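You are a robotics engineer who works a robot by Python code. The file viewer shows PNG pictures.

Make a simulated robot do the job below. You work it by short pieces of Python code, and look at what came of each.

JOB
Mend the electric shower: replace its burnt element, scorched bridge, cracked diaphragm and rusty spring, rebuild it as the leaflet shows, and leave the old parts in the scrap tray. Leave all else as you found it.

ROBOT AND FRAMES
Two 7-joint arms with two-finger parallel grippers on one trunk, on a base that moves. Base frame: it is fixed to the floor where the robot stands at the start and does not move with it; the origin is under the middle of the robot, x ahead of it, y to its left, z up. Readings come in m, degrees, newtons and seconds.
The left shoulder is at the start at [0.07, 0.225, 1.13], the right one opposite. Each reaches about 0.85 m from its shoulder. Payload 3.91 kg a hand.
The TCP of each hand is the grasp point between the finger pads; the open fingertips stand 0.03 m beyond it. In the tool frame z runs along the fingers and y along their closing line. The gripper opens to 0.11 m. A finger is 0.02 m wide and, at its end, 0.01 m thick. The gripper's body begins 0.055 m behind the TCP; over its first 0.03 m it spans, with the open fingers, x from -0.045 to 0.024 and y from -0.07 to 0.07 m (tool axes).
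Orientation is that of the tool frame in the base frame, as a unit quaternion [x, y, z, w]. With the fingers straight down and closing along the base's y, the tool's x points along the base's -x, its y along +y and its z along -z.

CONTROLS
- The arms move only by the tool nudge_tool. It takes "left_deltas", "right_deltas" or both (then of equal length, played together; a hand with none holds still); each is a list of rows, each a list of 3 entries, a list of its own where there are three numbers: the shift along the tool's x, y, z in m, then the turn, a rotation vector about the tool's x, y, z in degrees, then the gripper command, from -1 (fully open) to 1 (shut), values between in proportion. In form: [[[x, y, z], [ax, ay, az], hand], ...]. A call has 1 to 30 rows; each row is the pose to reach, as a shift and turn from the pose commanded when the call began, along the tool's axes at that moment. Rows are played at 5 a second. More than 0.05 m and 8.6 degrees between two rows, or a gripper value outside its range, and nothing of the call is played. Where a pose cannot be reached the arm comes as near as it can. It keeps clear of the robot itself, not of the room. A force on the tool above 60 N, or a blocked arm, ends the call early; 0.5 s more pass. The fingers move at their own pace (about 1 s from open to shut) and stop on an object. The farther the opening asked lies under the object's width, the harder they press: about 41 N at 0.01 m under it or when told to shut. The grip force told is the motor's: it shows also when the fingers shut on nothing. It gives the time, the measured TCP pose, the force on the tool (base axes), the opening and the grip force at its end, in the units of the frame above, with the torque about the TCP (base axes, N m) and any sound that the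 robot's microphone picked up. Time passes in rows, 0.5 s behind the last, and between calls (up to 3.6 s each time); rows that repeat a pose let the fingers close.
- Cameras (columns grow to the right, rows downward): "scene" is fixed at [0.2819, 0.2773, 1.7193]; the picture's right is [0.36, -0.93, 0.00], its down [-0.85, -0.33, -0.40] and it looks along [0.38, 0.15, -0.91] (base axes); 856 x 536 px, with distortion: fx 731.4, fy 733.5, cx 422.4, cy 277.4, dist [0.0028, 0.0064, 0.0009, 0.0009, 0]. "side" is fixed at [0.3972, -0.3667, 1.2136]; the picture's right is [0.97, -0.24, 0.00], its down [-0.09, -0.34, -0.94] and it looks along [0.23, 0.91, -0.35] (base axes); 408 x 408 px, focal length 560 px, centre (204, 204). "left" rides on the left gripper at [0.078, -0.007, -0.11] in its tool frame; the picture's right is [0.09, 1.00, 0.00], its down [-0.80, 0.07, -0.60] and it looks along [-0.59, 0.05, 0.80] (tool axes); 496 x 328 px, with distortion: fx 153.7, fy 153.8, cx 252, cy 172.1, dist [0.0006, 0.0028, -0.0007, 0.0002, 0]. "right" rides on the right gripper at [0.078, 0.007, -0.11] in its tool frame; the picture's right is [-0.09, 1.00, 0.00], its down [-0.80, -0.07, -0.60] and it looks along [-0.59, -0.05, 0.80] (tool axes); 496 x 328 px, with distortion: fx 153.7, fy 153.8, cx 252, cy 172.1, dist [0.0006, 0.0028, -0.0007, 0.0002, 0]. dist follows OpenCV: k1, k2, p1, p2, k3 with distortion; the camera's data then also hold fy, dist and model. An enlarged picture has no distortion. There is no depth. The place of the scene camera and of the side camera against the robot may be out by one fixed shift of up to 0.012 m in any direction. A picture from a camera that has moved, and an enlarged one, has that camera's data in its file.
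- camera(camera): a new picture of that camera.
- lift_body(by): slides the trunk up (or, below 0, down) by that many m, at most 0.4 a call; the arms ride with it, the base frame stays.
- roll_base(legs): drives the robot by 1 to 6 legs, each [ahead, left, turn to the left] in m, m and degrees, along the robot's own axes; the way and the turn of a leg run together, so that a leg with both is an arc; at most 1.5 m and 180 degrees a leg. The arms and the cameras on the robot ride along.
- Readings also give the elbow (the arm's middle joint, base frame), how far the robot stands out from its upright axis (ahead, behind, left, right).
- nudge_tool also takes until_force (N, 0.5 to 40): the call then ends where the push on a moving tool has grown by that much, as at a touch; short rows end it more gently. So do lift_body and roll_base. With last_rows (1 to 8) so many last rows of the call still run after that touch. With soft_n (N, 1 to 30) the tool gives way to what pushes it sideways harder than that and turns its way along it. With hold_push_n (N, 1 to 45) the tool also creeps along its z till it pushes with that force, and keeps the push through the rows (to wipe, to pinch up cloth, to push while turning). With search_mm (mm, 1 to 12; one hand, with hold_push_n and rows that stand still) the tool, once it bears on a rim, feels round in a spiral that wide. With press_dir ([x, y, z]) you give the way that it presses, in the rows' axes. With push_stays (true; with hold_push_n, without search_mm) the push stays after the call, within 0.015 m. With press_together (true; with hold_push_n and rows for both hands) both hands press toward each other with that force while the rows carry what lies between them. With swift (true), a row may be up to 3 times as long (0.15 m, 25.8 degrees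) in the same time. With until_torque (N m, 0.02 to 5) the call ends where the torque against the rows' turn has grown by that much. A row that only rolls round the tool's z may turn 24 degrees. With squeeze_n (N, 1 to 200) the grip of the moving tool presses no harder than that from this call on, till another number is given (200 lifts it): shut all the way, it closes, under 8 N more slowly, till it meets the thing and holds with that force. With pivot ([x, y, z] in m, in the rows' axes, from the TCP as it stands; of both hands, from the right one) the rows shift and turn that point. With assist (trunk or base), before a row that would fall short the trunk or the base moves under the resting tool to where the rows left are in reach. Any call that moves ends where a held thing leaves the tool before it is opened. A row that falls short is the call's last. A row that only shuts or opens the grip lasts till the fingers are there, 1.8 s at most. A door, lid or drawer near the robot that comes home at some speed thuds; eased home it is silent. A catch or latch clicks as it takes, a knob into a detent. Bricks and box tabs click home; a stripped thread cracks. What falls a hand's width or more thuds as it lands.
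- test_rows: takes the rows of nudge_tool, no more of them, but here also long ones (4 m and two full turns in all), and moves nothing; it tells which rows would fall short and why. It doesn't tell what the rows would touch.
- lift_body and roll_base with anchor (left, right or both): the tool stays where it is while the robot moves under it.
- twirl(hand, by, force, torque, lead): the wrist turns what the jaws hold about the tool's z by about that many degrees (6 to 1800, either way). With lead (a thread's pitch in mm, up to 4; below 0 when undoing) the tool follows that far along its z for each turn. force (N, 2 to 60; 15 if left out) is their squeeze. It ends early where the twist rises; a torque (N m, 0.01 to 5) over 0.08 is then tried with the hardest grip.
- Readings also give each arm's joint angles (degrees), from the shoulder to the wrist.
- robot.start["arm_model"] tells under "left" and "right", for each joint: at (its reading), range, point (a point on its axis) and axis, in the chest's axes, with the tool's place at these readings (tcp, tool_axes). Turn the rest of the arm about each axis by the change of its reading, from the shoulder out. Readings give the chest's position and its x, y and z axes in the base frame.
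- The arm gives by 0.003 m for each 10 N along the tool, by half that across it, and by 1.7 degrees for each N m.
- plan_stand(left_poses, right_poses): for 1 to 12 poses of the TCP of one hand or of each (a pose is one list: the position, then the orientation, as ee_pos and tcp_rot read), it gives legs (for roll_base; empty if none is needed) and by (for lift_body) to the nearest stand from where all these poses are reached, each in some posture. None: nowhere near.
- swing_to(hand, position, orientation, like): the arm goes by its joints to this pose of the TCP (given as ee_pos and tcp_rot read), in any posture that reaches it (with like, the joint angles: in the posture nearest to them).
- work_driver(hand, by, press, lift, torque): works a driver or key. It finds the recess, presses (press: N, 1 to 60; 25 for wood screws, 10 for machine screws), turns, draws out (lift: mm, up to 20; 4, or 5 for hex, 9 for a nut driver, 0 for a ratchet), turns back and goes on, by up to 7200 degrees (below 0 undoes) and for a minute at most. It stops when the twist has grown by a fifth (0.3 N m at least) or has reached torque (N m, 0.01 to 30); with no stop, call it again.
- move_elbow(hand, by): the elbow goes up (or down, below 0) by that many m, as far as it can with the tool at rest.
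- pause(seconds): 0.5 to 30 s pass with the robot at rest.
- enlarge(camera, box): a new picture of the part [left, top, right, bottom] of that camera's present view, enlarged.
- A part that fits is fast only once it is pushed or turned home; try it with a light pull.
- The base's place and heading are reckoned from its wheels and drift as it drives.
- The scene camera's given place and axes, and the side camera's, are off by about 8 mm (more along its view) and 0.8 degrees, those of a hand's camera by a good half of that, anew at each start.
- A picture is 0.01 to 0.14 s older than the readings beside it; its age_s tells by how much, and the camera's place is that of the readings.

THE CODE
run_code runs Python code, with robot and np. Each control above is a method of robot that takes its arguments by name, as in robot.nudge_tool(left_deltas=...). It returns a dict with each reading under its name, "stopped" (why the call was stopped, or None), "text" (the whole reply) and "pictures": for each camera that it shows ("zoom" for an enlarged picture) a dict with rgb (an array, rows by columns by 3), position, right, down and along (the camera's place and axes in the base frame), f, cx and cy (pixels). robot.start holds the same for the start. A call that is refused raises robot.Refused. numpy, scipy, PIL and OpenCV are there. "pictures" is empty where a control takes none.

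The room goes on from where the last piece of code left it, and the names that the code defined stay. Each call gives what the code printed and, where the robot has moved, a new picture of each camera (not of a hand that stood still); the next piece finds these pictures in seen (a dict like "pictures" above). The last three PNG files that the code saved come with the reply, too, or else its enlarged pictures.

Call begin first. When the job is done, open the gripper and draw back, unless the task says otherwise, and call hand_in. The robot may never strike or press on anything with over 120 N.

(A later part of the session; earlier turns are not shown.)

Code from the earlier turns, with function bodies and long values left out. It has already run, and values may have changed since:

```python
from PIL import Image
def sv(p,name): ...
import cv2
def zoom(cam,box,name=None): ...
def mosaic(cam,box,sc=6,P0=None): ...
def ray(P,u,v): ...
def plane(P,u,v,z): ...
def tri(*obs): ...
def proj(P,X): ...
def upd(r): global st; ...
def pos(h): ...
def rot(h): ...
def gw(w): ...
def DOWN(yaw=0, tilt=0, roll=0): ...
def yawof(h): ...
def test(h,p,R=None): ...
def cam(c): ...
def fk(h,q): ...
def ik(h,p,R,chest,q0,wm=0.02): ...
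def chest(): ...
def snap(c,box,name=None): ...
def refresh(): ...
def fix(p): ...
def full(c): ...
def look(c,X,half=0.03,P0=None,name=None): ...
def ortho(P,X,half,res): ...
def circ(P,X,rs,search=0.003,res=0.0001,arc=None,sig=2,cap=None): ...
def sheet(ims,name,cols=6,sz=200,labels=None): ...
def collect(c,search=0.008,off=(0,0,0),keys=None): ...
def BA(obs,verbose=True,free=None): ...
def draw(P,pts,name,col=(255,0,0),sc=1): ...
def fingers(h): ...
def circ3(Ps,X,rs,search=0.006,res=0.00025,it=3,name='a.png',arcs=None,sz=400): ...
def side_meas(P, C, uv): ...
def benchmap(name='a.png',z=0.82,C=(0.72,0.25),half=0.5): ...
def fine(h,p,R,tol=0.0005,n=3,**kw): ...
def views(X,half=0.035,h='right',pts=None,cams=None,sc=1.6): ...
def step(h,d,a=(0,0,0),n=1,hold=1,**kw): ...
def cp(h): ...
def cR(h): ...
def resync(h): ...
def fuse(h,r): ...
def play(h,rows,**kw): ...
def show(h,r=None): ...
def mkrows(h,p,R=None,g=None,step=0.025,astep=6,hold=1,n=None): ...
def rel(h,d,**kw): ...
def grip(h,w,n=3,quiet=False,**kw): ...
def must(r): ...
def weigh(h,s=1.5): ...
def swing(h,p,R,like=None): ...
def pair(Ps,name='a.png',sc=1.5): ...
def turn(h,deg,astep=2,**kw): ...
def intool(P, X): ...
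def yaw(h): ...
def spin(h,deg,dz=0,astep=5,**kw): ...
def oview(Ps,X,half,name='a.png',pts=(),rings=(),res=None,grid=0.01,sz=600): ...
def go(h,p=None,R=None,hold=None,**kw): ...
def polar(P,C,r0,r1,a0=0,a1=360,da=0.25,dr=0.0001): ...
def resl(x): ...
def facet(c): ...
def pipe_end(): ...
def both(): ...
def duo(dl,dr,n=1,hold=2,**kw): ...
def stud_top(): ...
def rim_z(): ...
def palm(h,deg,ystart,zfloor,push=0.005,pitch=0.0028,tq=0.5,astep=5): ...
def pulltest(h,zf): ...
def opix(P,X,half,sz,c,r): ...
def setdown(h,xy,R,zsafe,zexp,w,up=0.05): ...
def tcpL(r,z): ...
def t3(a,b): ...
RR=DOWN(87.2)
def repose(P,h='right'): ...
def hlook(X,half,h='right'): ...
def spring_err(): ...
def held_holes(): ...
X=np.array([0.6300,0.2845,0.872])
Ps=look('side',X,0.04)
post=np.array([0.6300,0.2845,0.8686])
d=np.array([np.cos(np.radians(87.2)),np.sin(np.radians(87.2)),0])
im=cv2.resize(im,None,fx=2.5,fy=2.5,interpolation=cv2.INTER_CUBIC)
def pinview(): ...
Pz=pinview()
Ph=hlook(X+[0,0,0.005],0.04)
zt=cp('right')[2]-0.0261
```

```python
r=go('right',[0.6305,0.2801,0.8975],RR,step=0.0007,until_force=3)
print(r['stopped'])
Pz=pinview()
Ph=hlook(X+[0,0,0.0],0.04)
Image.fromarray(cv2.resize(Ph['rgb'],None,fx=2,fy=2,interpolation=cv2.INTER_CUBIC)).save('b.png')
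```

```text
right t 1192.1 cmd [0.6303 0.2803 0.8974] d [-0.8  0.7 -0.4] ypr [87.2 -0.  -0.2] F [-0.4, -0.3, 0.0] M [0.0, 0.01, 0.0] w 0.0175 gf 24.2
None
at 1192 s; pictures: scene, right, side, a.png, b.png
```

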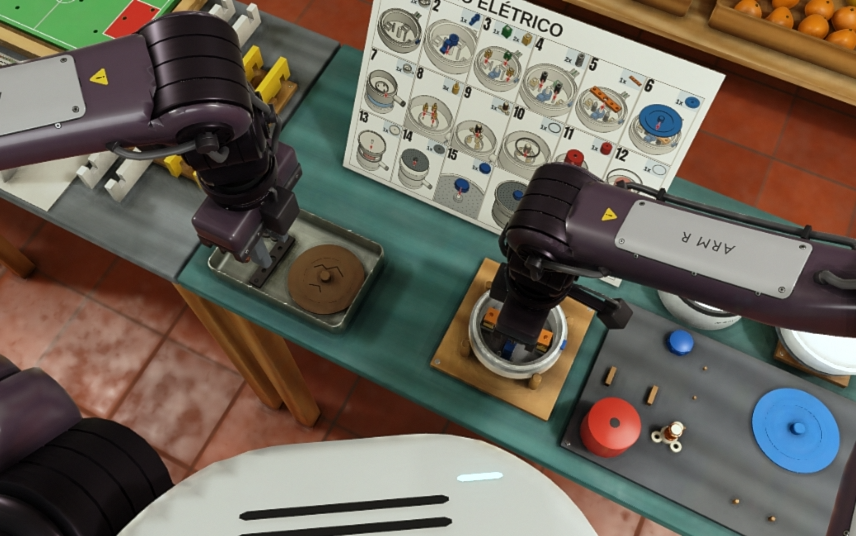

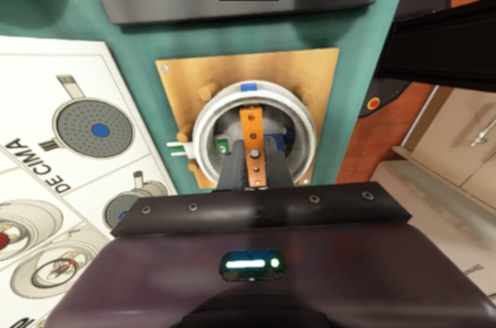

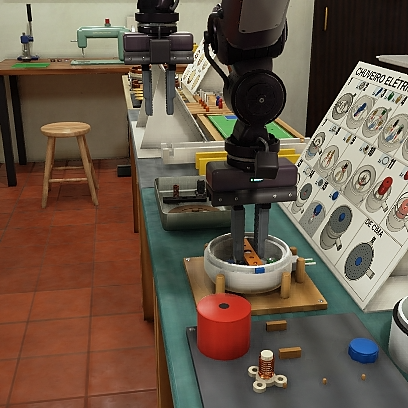

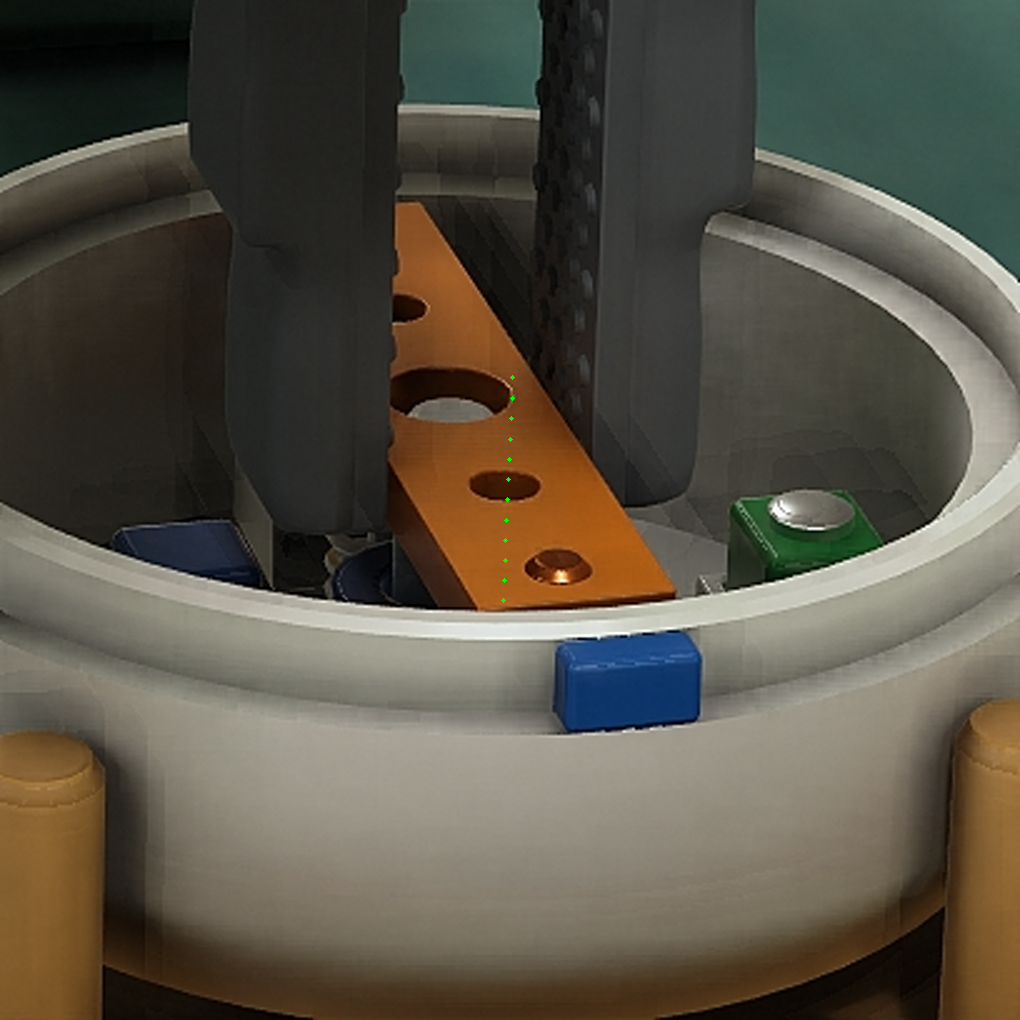

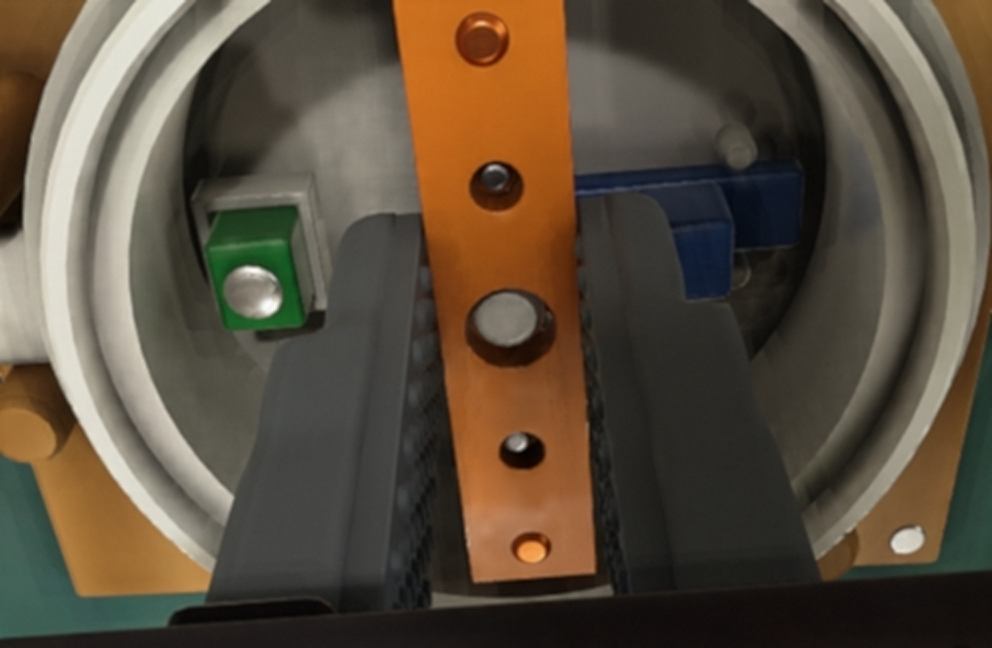

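```python
r=go('right',[0.6304,0.2802,0.8930],RR,step=0.0007,until_force=2.5)
print(r['stopped']); print(weigh('right',1))
r=go('right',[0.6304,0.2802,0.8910],RR,step=0.0005,until_force=2.5)
print(r['stopped']); print(weigh('right',1))
Pz=pinview()
Ph=hlook(X+[0,0,-0.005],0.04)
Image.fromarray(cv2.resize(Ph['rgb'],None,fx=2,fy=2,interpolation=cv2.INTER_CUBIC)).save('b.png')
```

```text
right t 1194.0 cmd [0.6306 0.2802 0.893 ] d [ 0.7 -0.1  0.2] ypr [87.2  0.   0. ] F [-0.9, -0.9, -0.6] M [-0.01, 0.04, -0.03] w 0.0175 gf 24.4
None
right t 1195.0 cmd [0.6306 0.2802 0.893 ] d [0.7 0.  0.1] ypr [87.2  0.   0. ] F [-0.1, 0.1, 0.0] M [-0.03, -0.01, 0.05] w 0.0175 gf 24.2
[-0.1  0.1  0. ]
right t 1196.3 cmd [0.6304 0.2802 0.891 ] d [-0.8  0.4 -0.1] ypr [87.2 -0.  -0.2] F [0.5, 0.8, 1.2] M [-0.03, 0.01, 0.01] w 0.0175 gf 24.3
   > stopped in row 4 (right hand): the force on the tool changed by as much as was asked; the commanded pose now lies on the row's line, as far along as the tool got
stopped in row 4 (right hand): the force on the tool changed by as much as was asked; the commanded pose now lies on the row's line, as far along as the tool got
right t 1197.3 cmd [0.6304 0.2802 0.891 ] d [-0.5 -0.2  0. ] ypr [87.2 -0.  -0.2] F [0.0, -0.4, -1.1] M [0.0, -0.01, 0.02] w 0.0175 gf 24.2
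[ 0.  -0.4 -1.1]
at 1197 s; pictures: scene, right, side, a.png, b.png
```

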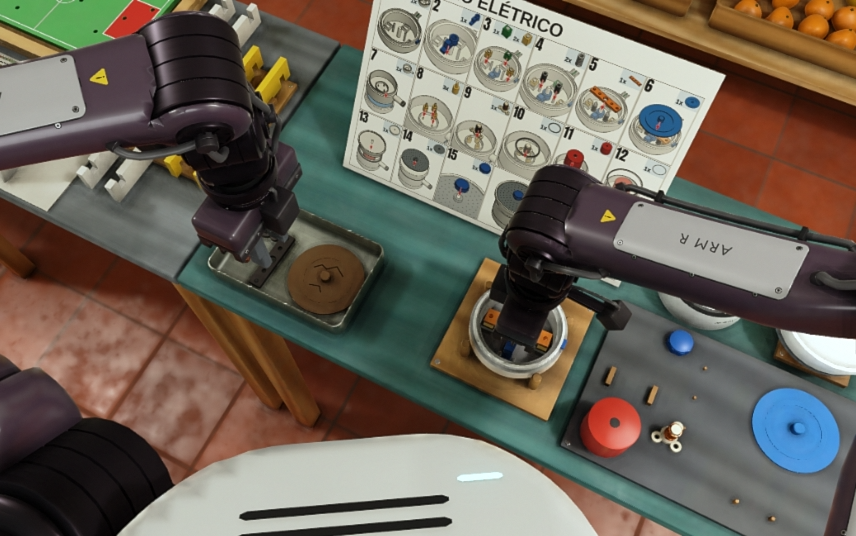

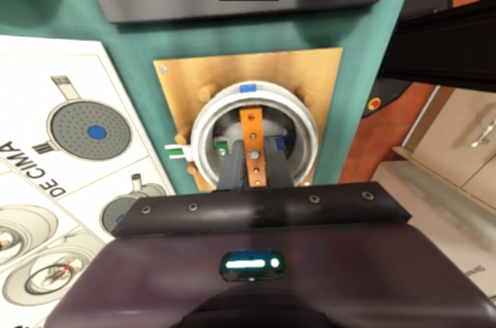

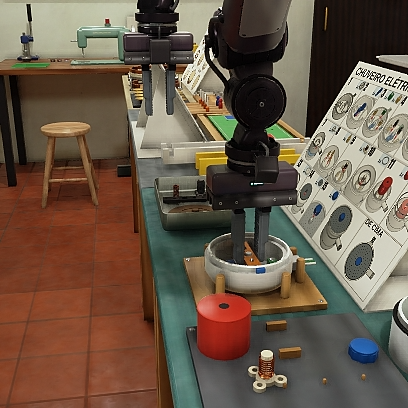

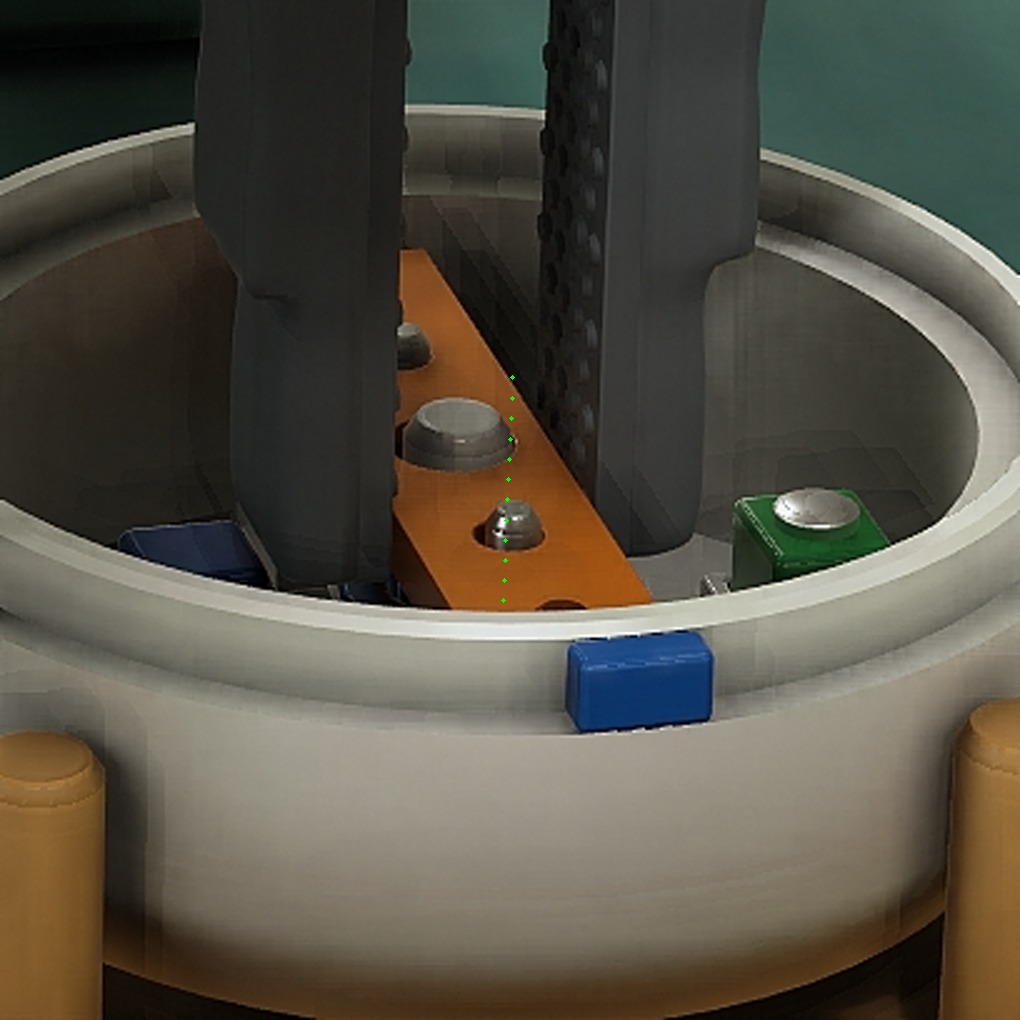

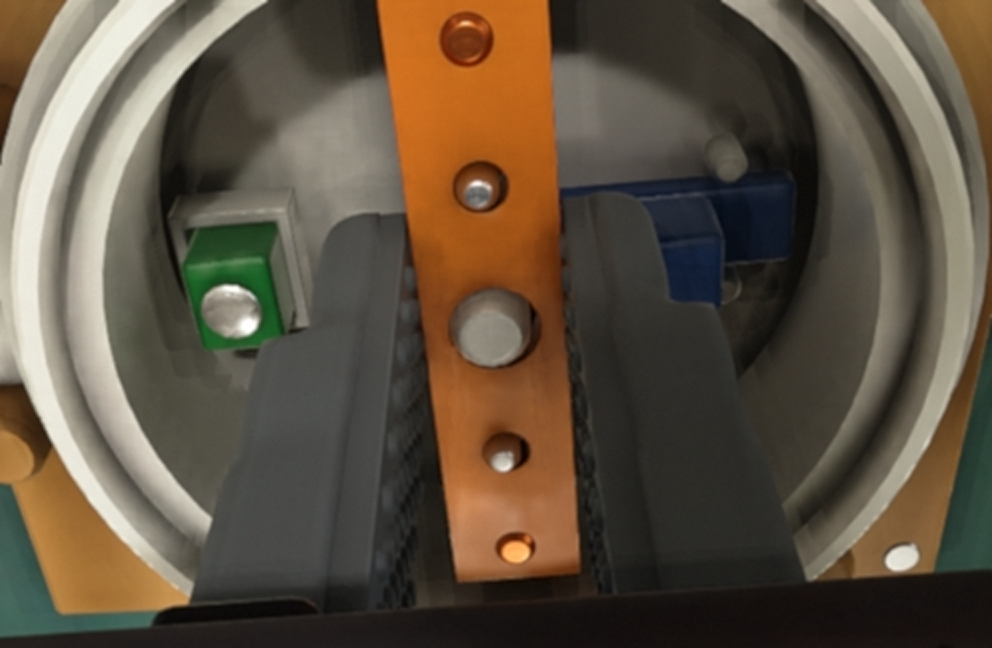

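```python
r=go('right',[0.6305,0.2802,0.8898],RR,step=0.0004,until_force=3)
print(weigh('right',1))
grip('right',0.026)
Pz=pinview()
r=go('right',[0.6305,0.2802,0.93],RR,step=0.004)
Ph=hlook(X+[0,0,-0.005],0.05)
Ps=look('side',X,0.06)
Image.fromarray(cv2.resize(Ph['rgb'],None,fx=2,fy=2,interpolation=cv2.INTER_CUBIC)).save('b.png')
Image.fromarray(cv2.resize(Ps['rgb'],None,fx=2,fy=2,interpolation=cv2.INTER_CUBIC)).save('c.png')
```

```text
right t 1198.5 cmd [0.6303 0.28   0.89  ] d [-0.6 -0.5  0.7] ypr [87.2 -0.1 -0.1] F [1.1, 0.4, 0.6] M [0.05, -0.02, -0.05] w 0.0175 gf 24.5
right t 1199.5 cmd [0.6303 0.28   0.89  ] d [-0.7 -0.1  1.2] ypr [87.2 -0.1 -0.1] F [0.8, 1.0, 1.2] M [0.04, -0.01, -0.05] w 0.0175 gf 24.4
[0.8 1.  1.2]
right t 1200.5 cmd [0.6305 0.28   0.8902] d [ 0.8 -0.2  0.9] ypr [87.2  0.   0. ] F [-0.4, -0.6, -1.0] M [0.04, 0.03, 0.0] w 0.0263 gf 0.1
right t 1202.8 cmd [0.6305 0.2802 0.9301] d [-0.2  0.1  0.2] ypr [87.2 -0.1 -0.1] F [-0.4, 0.4, -0.4] M [-0.01, -0.01, -0.01] w 0.0263 gf 0.0
at 1203 s; pictures: scene, right, side, a.png, b.png, c.png
```

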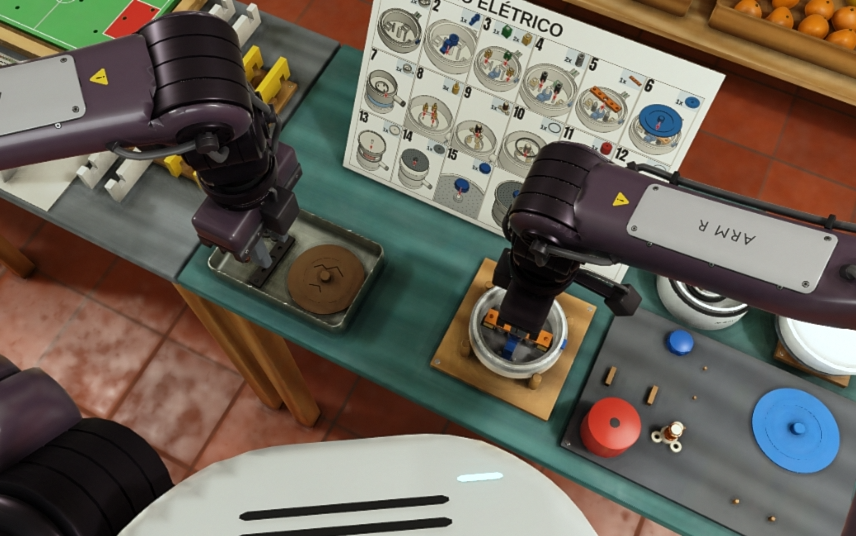

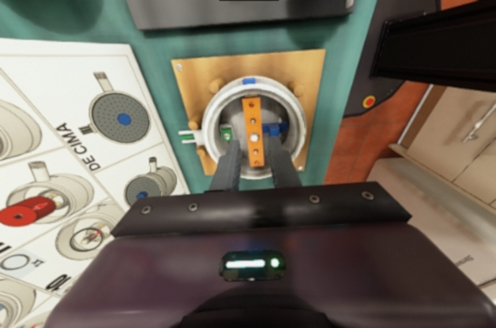

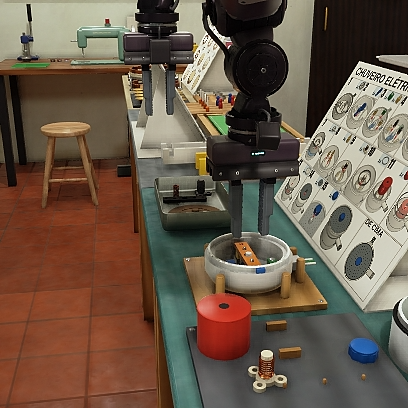

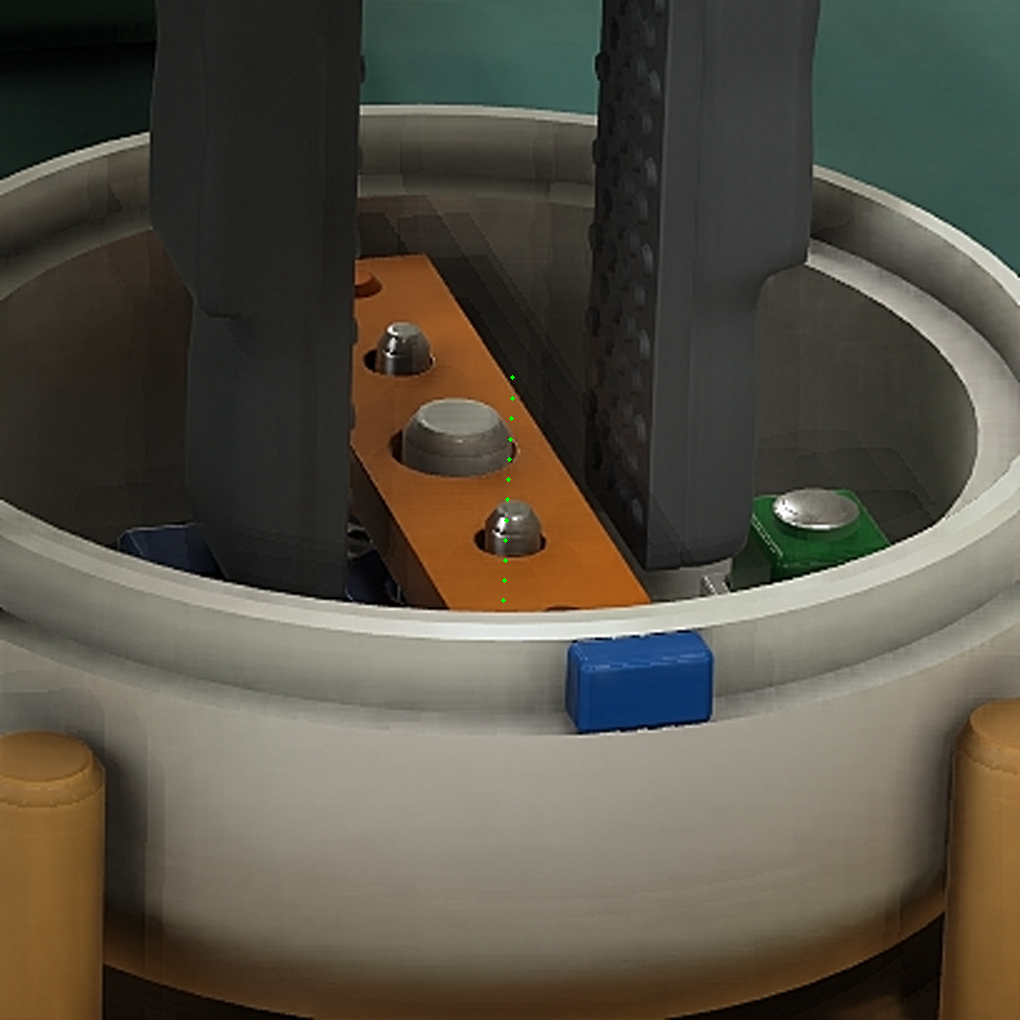

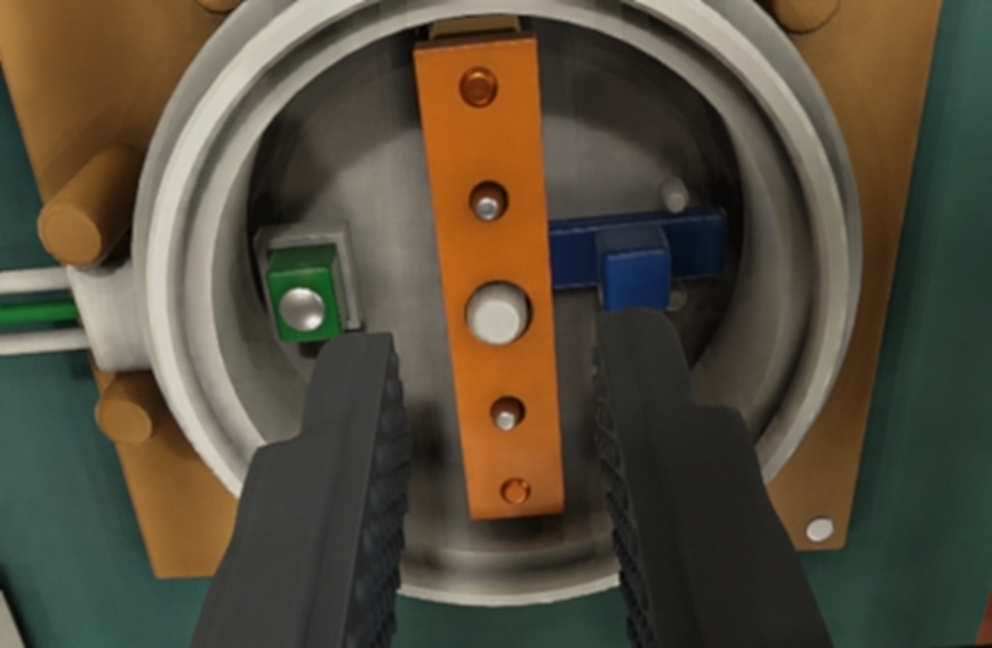

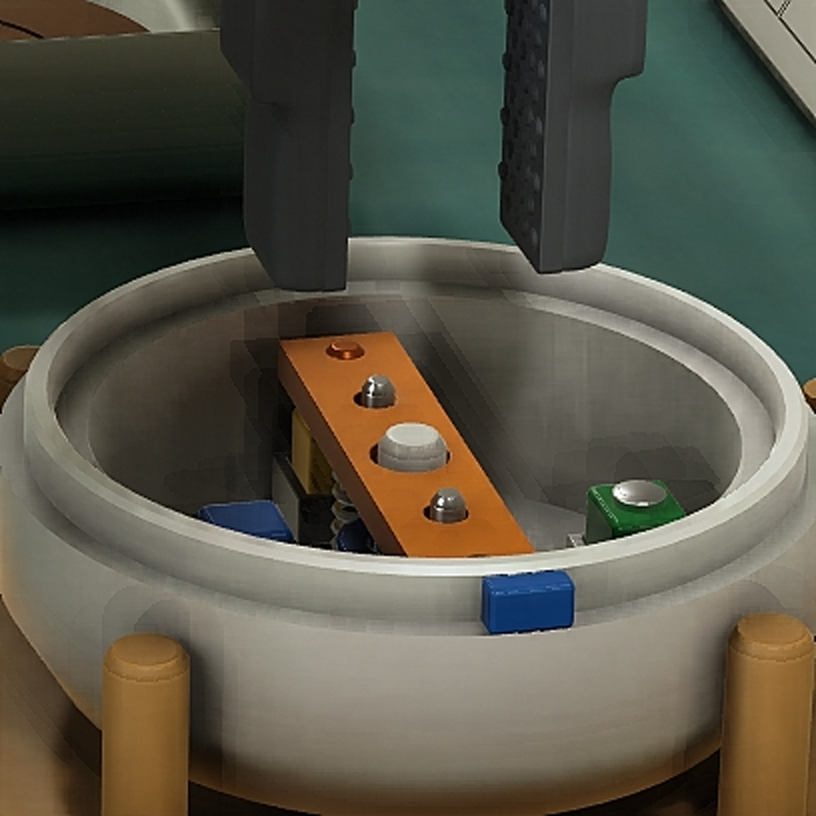

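```python
Ph1=hlook(np.array([0.630,0.285,0.872]),0.065)
r=go('right',[0.6305,0.2702,0.975],RR,step=0.01,w=0.03)
Ph2=hlook(np.array([0.630,0.285,0.872]),0.065)
r=go('right',[0.640,-0.065,0.975],RR,step=0.03)
Xc=np.array([0.630,0.285,0.876])
Ps=look('side',Xc,0.07); Pc=look('scene',Xc,0.07)
for P,n in ((Ph1,'h1'),(Ph2,'h2'),(Ps,'side'),(Pc,'scene')):
    print(n,circ(P,Xc,[0.0525,0.053,0.0535,0.054],search=0.003),circ(P,np.array([0.630,0.285,0.8686]),[0.0036,0.0038,0.004],search=0.003))
oview([Ph1,Ph2,Ps,Pc],Xc,0.07,name='a.png',sz=480)
r=go('right',[0.640,-0.065,0.905],RR,step=0.015)
Xd=np.array([0.640,-0.065,0.835])
Pd=hlook(Xd,0.07); Pdc=look('scene',Xd,0.07); Pds=look('side',Xd,0.07)
oview([Pd,Pdc],np.array([0.640,-0.065,0.8305]),0.07,name='b.png',sz=600)
```

```text
, 0.8686]), np.float64(0.004), np.float64(0.6825524889275899), array([[[146,  94,  57],
        [146,  94,  57],
        [146,  94,  57],
        ...,
        [111,  98,  86],
        [110,  97,  85],
        [110,  97,  85]],

       [[153,  97,  56],
        [152,  97,  56],
        [152,  97,  56],
        ...,
        [112,  97,  84],
        [112,  96,  84],
        [111,  96,  83]],

       [[161, 100,  54],
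        [160, 100,  54],
        [160, 100,  54],
        ...,
        [114,  96,  82],
        [114,  96,  82],
        [113,  95,  82]],

       ...,

       [[125,  75,  42],
        [124,  75,  42],
        [125,  76,  43],
        ...,
        [176,  95,  33],
        [176,  95,  33],
        [176,  94,  33]],

       [[114,  70,  41],
        [115,  70,  41],
        [116,  71,  42],
        ...,
        [174,  94,  37],
        [174,  94,  37],
        [174,  94,  37]],

       [[104,  65,  40],
        [103,  65,  40],
        [105,  66,  41],
        ...,
        [170,  94,  42],
        [170,  94,  42],
        [171,  94,  41]]], shape=(181, 181, 3), dtype=uint8))
h2 (array([0.6292, 0.2854, 0.876 ]), np.float64(0.053), np.float64(0.5106201731186204), array([[[ 58,  58,  58],
        [ 58,  58,  58],
        [ 58,  58,  58],
        ...,
        [147, 102,  50],
        [147, 102,  50],
        [147, 102,  50]],

       [[ 58,  58,  58],
        [ 58,  58,  58],
        [ 58,  58,  58],
        ...,
        [147, 102,  50],
        [147, 102,  50],
        [147, 102,  49]],

       [[ 58,  58,  58],
        [ 58,  58,  58],
        [ 58,  58,  58],
        ...,
        [147, 102,  50],
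        [146, 101,  49],
        [146, 101,  49]],

       ...,

       [[ 47,  60,  53],
        [ 47,  61,  53],
        [ 47,  62,  54],
        ...,
        [174, 125,  70],
        [174, 125,  70],
        [174, 125,  70]],

       [[ 47,  62,  54],
        [ 47,  62,  54],
        [ 47,  63,  55],
        ...,
        [174, 125,  70],
        [174, 125,  70],
        [174, 125,  70]],

       [[ 47,  63,  55],
        [ 47,  63,  55],
        [ 47,  63,  55],
        ...,
        [174, 125,  70],
        [174, 125,  70],
        [173, 125,  70]]], shape=(1181, 1181, 3), dtype=uint8)) (array([0.6293, 0.285 , 0.8686]), np.float64(0.004), np.float64(0.7255344457564252), array([[[115,  99,  84],
        [115,  99,  84],
        [115,  99,  84],
        ...,
        [116, 109,  99],
        [116, 109,  99],
        [116, 109,  98]],

       [[117,  98,  82],
        [117,  98,  82],
        [117,  98,  82],
        ...,
        [115, 109,  98],
        [115, 109,  98],
        [115, 109,  98]],

       [[121,  98,  79],
        [120,  98,  79],
        [120,  97,  79],
        ...,
        [115, 108,  97],
        [115, 108,  97],
        [115, 108,  98]],

       ...,

       [[202, 113,  39],
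        [202, 113,  39],
        [201, 112,  40],
        ...,
        [203, 108,  26],
        [203, 109,  26],
        [203, 109,  27]],

       [[201, 114,  42],
        [201, 113,  42],
        [200, 113,  42],
        ...,
        [203, 108,  26],
        [203, 108,  26],
        [203, 108,  26]],

       [[198, 114,  44],
        [198, 113,  44],
        [197, 113,  44],
        ...,
        [202, 107,  26],
        [202, 107,  25],
        [202, 107,  25]]], shape=(181, 181, 3), dtype=uint8))
side (array([0.6298, 0.2863, 0.876 ]), np.float64(0.0535), np.float64(0.7333528803453), array([[[ 60,  88,  79],
        [ 61,  88,  79],
        [ 61,  88,  80],
        ...,
        [ 50,  32,  16],
        [ 50,  32,  16],
        [ 50,  32,  16]],

       [[ 60,  87,  79],
        [ 61,  88,  79],
        [ 61,  88,  80],
        ...,
        [ 50,  32,  16],
        [ 50,  32,  16],
        [ 50,  32,  16]],

       [[ 60,  87,  79],
        [ 60,  87,  79],
        [ 61,  88,  79],
        ...,
        [ 50,  32,  16],
        [ 50,  32,  16],
        [ 50,  32,  16]],

       ...,

       [[ 37,  61,  54],
        [ 37,  62,  54],
        [ 38,  62,  55],
        ...,
        [118, 116, 105],
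        [117, 116, 104],
        [116, 115, 103]],

       [[ 37,  61,  54],
        [ 38,  62,  54],
        [ 38,  62,  55],
        ...,
        [117, 116, 105],
        [117, 115, 104],
        [116, 115, 104]],

       [[ 37,  61,  54],
        [ 38,  62,  54],
        [ 38,  62,  55],
        ...,
        [117, 116, 105],
        [117, 116, 104],
        [116, 115, 104]]], shape=(1181, 1181, 3), dtype=uint8)) (array([0.6304, 0.2858, 0.8686]), np.float64(0.0038), np.float64(0.8135990835241272), array([[[ 78,  75,  67],
        [ 78,  74,  67],
        [ 78,  74,  66],
        ...,
        [ 88,  84,  76],
        [ 88,  84,  76],
        [ 88,  84,  76]],

       [[ 78,  75,  67],
        [ 79,  75,  67],
        [ 79,  75,  68],
        ...,
        [ 88,  84,  76],
        [ 88,  84,  76],
        [ 88,  84,  76]],

       [[ 79,  76,  68],
        [ 79,  76,  68],
        [ 79,  76,  68],
        ...,
        [ 88,  84,  75],
        [ 88,  84,  76],
        [ 88,  84,  76]],

       ...,

       [[204, 124,  46],
        [204, 124,  46],
        [204, 124,  47],
        ...,
        [198, 116,  42],
        [199, 116,  42],
        [199, 116,  42]],

       [[203, 123,  46],
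        [204, 124,  46],
        [204, 124,  47],
        ...,
        [197, 115,  41],
        [198, 115,  41],
        [198, 115,  41]],

       [[203, 122,  45],
        [203, 123,  45],
        [203, 123,  46],
        ...,
        [197, 115,  41],
        [197, 115,  41],
        [198, 115,  41]]], shape=(181, 181, 3), dtype=uint8))
scene (array([0.63  , 0.2843, 0.876 ]), np.float64(0.0525), np.float64(0.6350818644580833), array([[[151, 112,  56],
        [150, 111,  55],
        [149, 110,  54],
        ...,
        [156, 115,  60],
        [155, 114,  58],
        [153, 112,  56]],

       [[151, 112,  56],
        [151, 112,  56],
        [150, 111,  55],
        ...,
        [158, 117,  61],
        [157, 116,  60],
        [156, 115,  59]],

       [[151, 112,  56],
        [151, 112,  56],
        [150, 111,  55],
        ...,
        [160, 118,  62],
        [159, 117,  61],
        [158, 117,  61]],

       ...,

       [[ 89,  62,  29],
        [ 89,  61,  29],
        [ 88,  60,  29],
        ...,
        [ 72,  49,  27],
        [ 71,  49,  27],
        [ 71,  49,  27]],

       [[ 88,  61,  28],
        [ 88,  61,  29],
        [ 88,  61,  29],
        ...,
        [ 72,  49,  27],
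        [ 71,  49,  27],
        [ 71,  49,  27]],

       [[ 88,  61,  28],
        [ 88,  60,  29],
        [ 88,  60,  29],
        ...,
        [ 72,  49,  27],
        [ 71,  49,  27],
        [ 71,  49,  27]]], shape=(1181, 1181, 3), dtype=uint8)) (array([0.6305, 0.2849, 0.8686]), np.float64(0.0038), np.float64(0.821473275293958), array([[[106, 104,  97],
        [106, 104,  98],
        [107, 105,  98],
        ...,
        [108, 107, 100],
        [108, 106,  99],
        [109, 107, 100]],

       [[105, 103,  96],
        [107, 105,  97],
        [108, 105,  98],
        ...,
        [109, 108, 100],
        [109, 107, 100],
        [110, 108, 101]],

       [[106, 102,  93],
        [108, 105,  96],
        [110, 106,  98],
        ...,
        [109, 108, 100],
        [109, 108, 100],
        [110, 109, 101]],

       ...,

       [[201, 115,  29],
        [202, 116,  29],
        [202, 116,  30],
        ...,
        [200, 115,  31],
        [200, 115,  31],
        [200, 115,  31]],

       [[200, 114,  28],
        [201, 114,  28],
        [201, 115,  29],
        ...,
        [200, 115,  31],
        [200, 115,  31],
        [199, 115,  31]],

       [[200, 114,  28],
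        [200, 114,  28],
        [200, 114,  29],
        ...,
        [200, 116,  31],
        [200, 116,  31],
        [199, 115,  31]]], shape=(181, 181, 3), dtype=uint8))
right t 1209.9 cmd [ 0.6399 -0.0648  0.9053] d [-0.5  0.8  1. ] ypr [87.2  0.2  0.2] F [0.5, 0.0, -0.4] M [0.04, -0.02, 0.0] w 0.0304 gf 0.1
at 1210 s; pictures: scene, right, side, a.png, b.png
```

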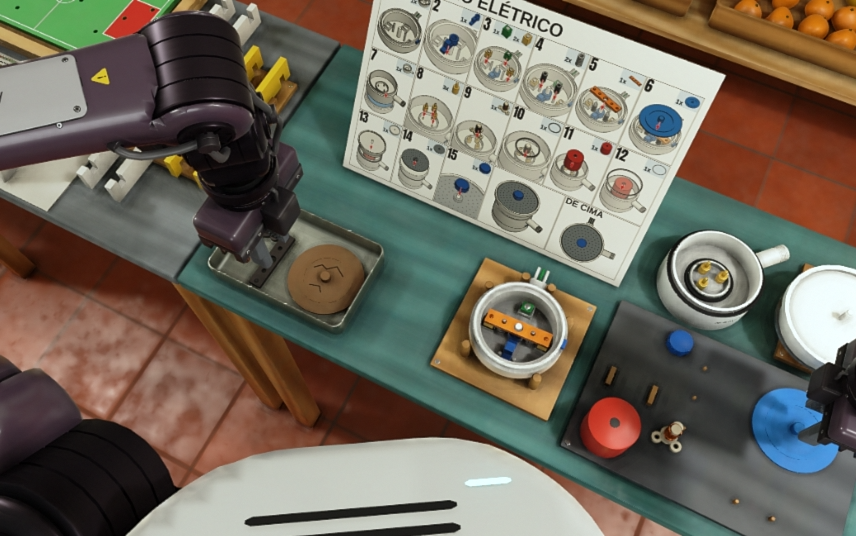

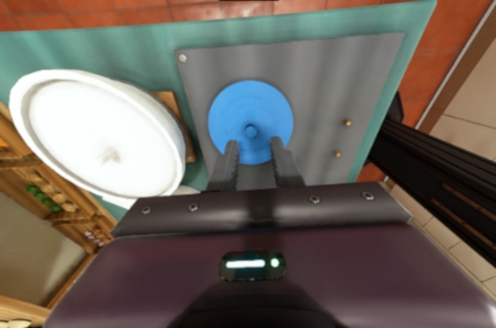

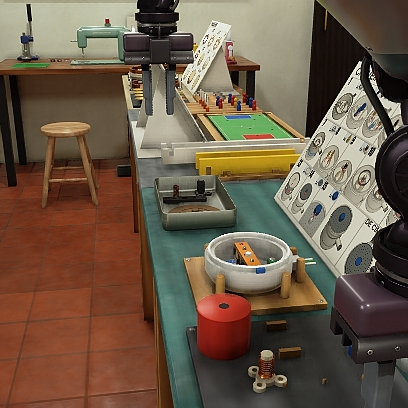

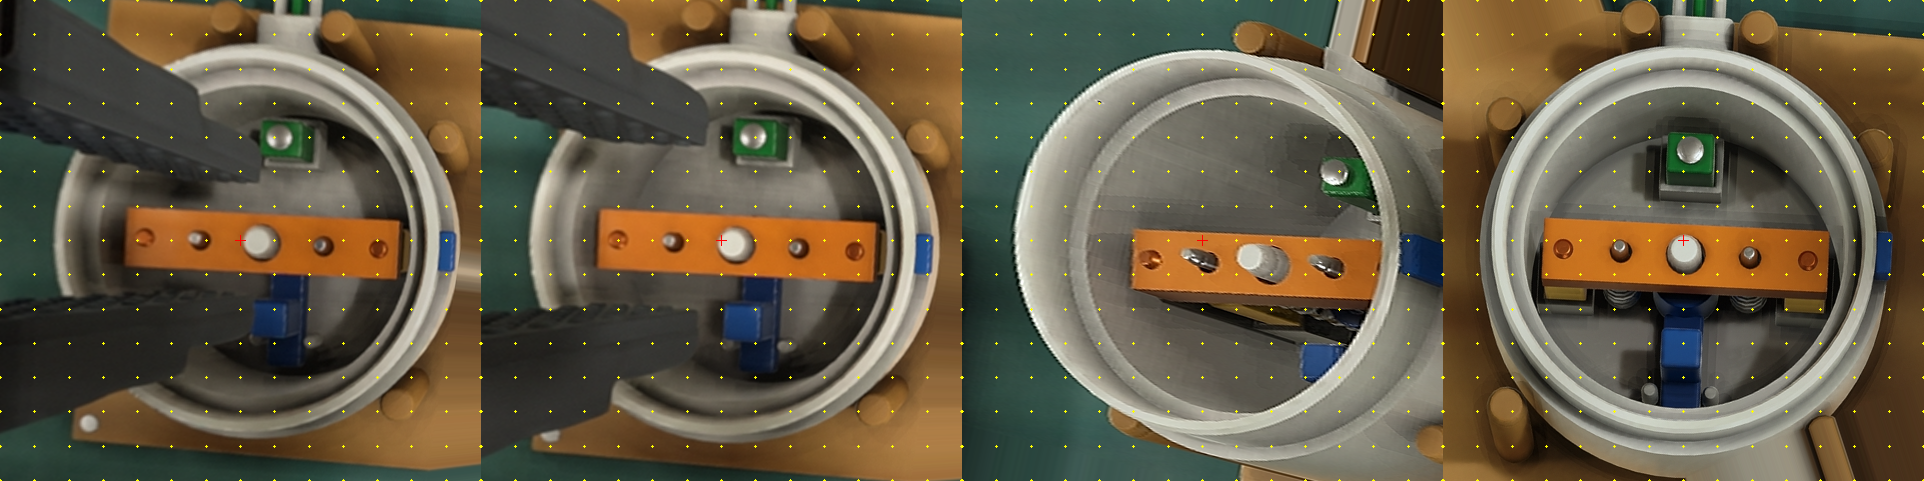

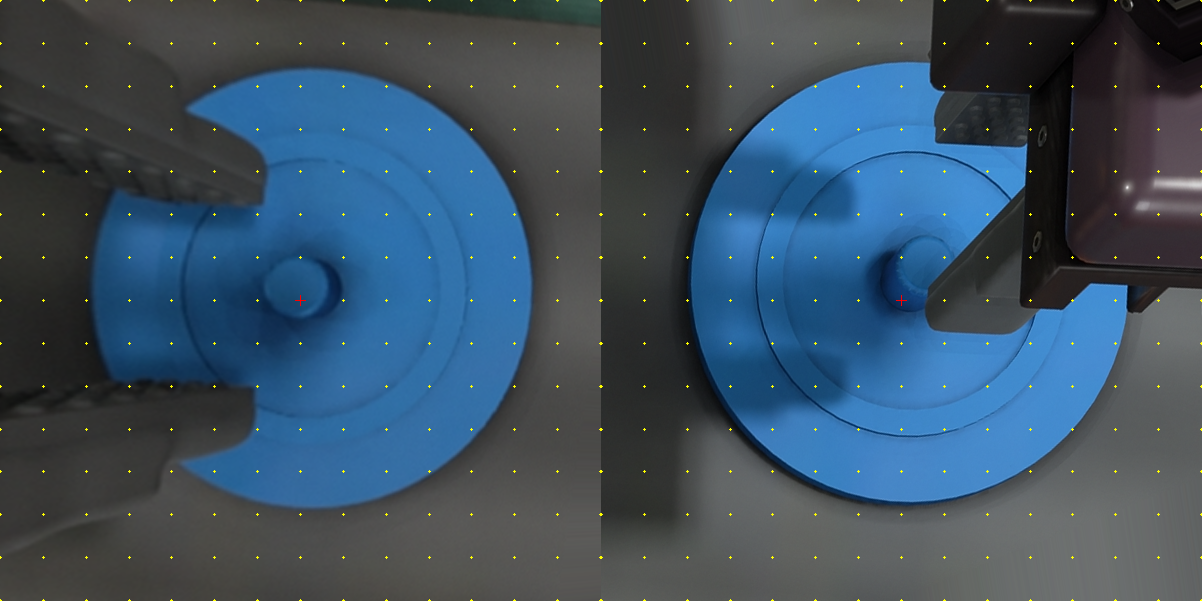

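```python
def cc(P,X,rs,search=0.004,res=0.0002):
    C,r,s,v=circ(P,np.array(X,float),rs,search=search,res=res)
    return np.round(C,4),round(float(r),4),round(float(s),2)
for z in (0.8295,0.8305,0.8315):
    print(z,cc(Pd,[0.643,-0.0678,z],np.arange(0.050,0.0525,0.0003)),cc(Pdc,[0.643,-0.0678,z],np.arange(0.050,0.0525,0.0003)))
for z in (0.840,0.8415,0.843):
    print(z,cc(Pd,[0.643,-0.0678,z],[0.0062,0.0065,0.0068,0.007]),cc(Pdc,[0.643,-0.0678,z],[0.0062,0.0065,0.0068,0.007]))
```

```text
0.8295 (array([ 0.6428, -0.0674,  0.8295]), 0.0515, 0.71) (array([ 0.6446, -0.0672,  0.8295]), 0.0512, 0.86)
0.8305 (array([ 0.6428, -0.0678,  0.8305]), 0.0512, 0.7) (array([ 0.6442, -0.067 ,  0.8305]), 0.0512, 0.86)
0.8315 (array([ 0.6426, -0.0682,  0.8315]), 0.0509, 0.7) (array([ 0.644 , -0.0666,  0.8315]), 0.0512, 0.86)
0.84 (array([ 0.6424, -0.068 ,  0.84  ]), 0.0068, 0.56) (array([ 0.644 , -0.0668,  0.84  ]), 0.0062, 0.39)
0.8415 (array([ 0.6422, -0.0686,  0.8415]), 0.0068, 0.56) (array([ 0.6434, -0.0662,  0.8415]), 0.0062, 0.39)
0.843 (array([ 0.642 , -0.0692,  0.843 ]), 0.0065, 0.56) (array([ 0.6428, -0.0656,  0.843 ]), 0.0062, 0.39)
at 1210 s; pictures: none, as the robot has not moved
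```

```python
r=go('right',[0.6435,-0.0672,0.878],RR,step=0.008)
r=go('right',[0.6435,-0.0672,0.8645],RR,step=0.002,until_force=3)
Pd=hlook(np.array([0.6435,-0.0672,0.838]),0.035)
print(cc(Pd,[0.643,-0.0678,0.841],[0.0062,0.0065,0.0068,0.007]))
Image.fromarray(cv2.resize(Pd['rgb'],None,fx=2,fy=2,interpolation=cv2.INTER_CUBIC)).save('b.png')
```

```text
right t 1211.1 cmd [ 0.6435 -0.0671  0.8781] d [0.1 0.6 0.3] ypr [87.2  0.2  0.2] F [-0.4, 0.2, 1.0] M [-0.02, 0.0, 0.01] w 0.0304 gf 0.1
right t 1213.0 cmd [ 0.6433 -0.0673  0.8642] d [-0.9 -0.2 -1.1] ypr [87.2  0.2 -0. ] F [0.0, 0.0, 0.5] M [0.03, -0.06, -0.05] w 0.0304 gf 0.2
(array([ 0.6438, -0.0664,  0.841 ]), 0.0062, 0.38)
at 1213 s; pictures: scene, right, side, b.png
```

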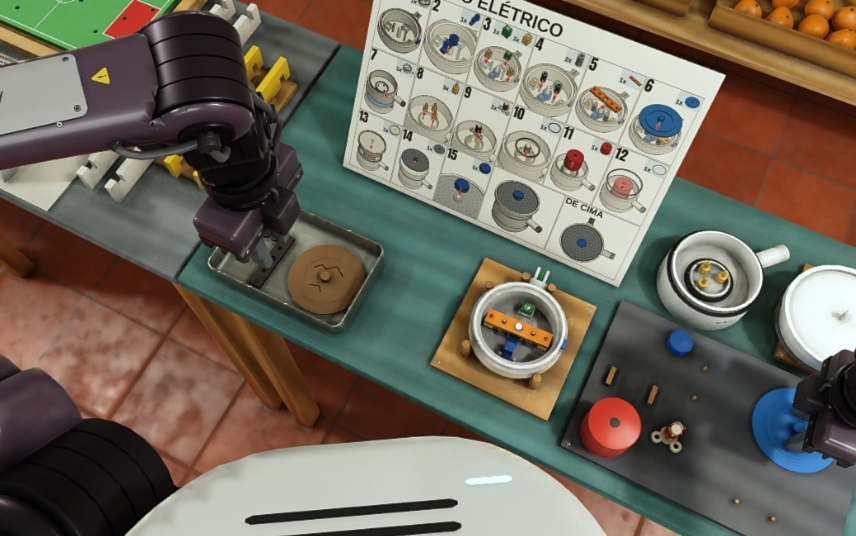

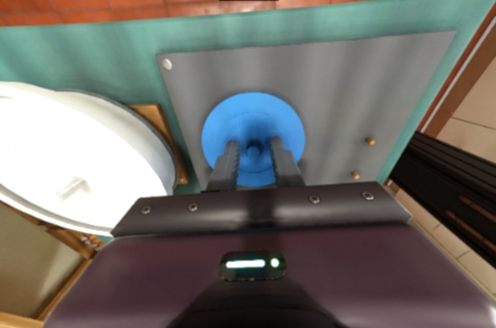

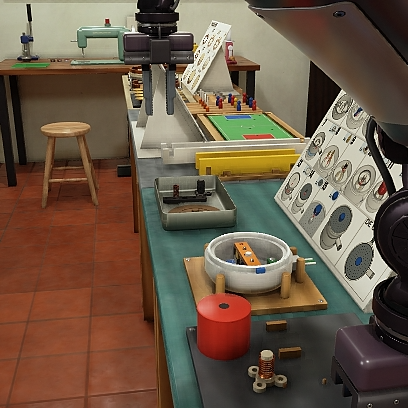

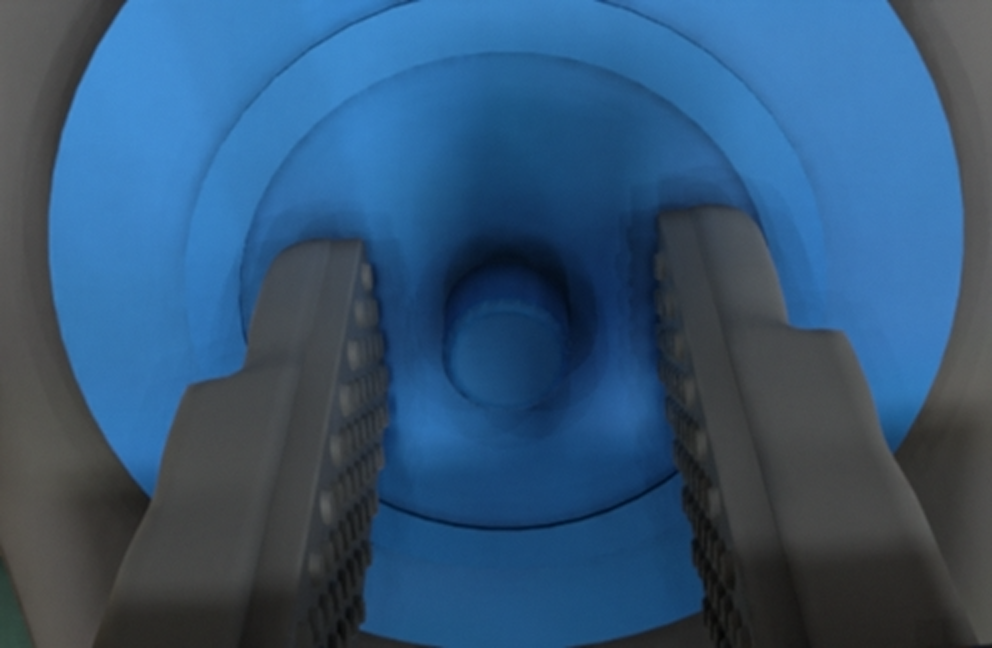

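```python
r=go('right',[0.6442,-0.0670,0.8640],RR,step=0.002,until_force=3)
grip('right',0.0,squeeze_n=25)
r=go('right',[0.6442,-0.0670,0.885],RR,step=0.003)
r=go('right',[0.6442,-0.0670,0.96],RR,step=0.012)
r=go('right',[0.6302,0.2850,0.96],RR,step=0.02)
r=go('right',[0.6302,0.2850,0.925],RR,step=0.008)
zs=cp('right')[2]-0.034
Xd=np.array([0.6302,0.285,zs])
Pd=hlook(Xd,0.07); Pds=look('side',Xd,0.07); Pdc=look('scene',Xd,0.07)
for z in (zs-0.001,zs,zs+0.001):
    print(round(z,4),cc(Pd,[0.6302,0.285,z],np.arange(0.0505,0.052,0.0003)),cc(Pds,[0.6302,0.285,z],np.arange(0.0505,0.052,0.0003)),cc(Pdc,[0.6302,0.285,z],np.arange(0.0505,0.052,0.0003)))
Image.fromarray(cv2.resize(Pd['rgb'],None,fx=2,fy=2,interpolation=cv2.INTER_CUBIC)).save('b.png')
Image.fromarray(cv2.resize(Pds['rgb'],None,fx=2,fy=2,interpolation=cv2.INTER_CUBIC)).save('c.png')
```

```text
right t 1213.6 cmd [ 0.644  -0.0669  0.864 ] d [-0.6  0.3 -0.2] ypr [87.2  0.2  0.2] F [-0.6, 0.3, 0.7] M [0.0, 0.0, 0.02] w 0.0304 gf 0.0
right t 1215.4 cmd [ 0.644  -0.0669  0.8639] d [-0.3  0.3 -0.4] ypr [87.2  0.2  0.3] F [-0.7, -0.2, -0.1] M [0.02, 0.01, 0.02] w 0.0126 gf 22.8
right t 1217.3 cmd [ 0.6446 -0.0672  0.8851] d [ 1.6 -0.9  0.3] ypr [87.2 -0.  -0.2] F [0.0, 0.3, -0.9] M [0.01, -0.01, -0.01] w 0.0126 gf 23.1
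right t 1219.4 cmd [ 0.6443 -0.0672  0.9601] d [ 0.6 -0.7  0.3] ypr [87.2 -0.1 -0.1] F [0.1, -0.2, -0.7] M [0.02, 0.0, 0.01] w 0.0126 gf 23.1
right t 1224.3 cmd [0.6301 0.2849 0.9594] d [-0.3 -0.2 -1.1] ypr [87.2  0.1 -0.1] F [-0.2, 0.2, 0.2] M [0.01, -0.03, -0.01] w 0.0126 gf 22.8
right t 1225.7 cmd [0.6302 0.2847 0.9247] d [-0.1 -0.8 -0.8] ypr [87.2  0.1 -0.1] F [-1.1, -0.4, 0.4] M [0.03, -0.01, -0.01] w 0.0126 gf 23.3
0.8897 (array([0.6296, 0.2858, 0.8897]), 0.0517, 0.59) (array([0.6308, 0.2874, 0.8897]), 0.0514, 0.45) (array([0.6314, 0.2854, 0.8897]), 0.0514, 0.77)
0.8907 (array([0.6296, 0.2856, 0.8907]), 0.0517, 0.62) (array([0.63  , 0.2852, 0.8907]), 0.0511, 0.45) (array([0.6312, 0.2854, 0.8907]), 0.0514, 0.78)
0.8917 (array([0.6294, 0.2852, 0.8917]), 0.0514, 0.62) (array([0.6316, 0.2882, 0.8917]), 0.0511, 0.47) (array([0.6308, 0.2854, 0.8917]), 0.0514, 0.79)
at 1226 s; pictures: scene, right, side, b.png, c.png
```

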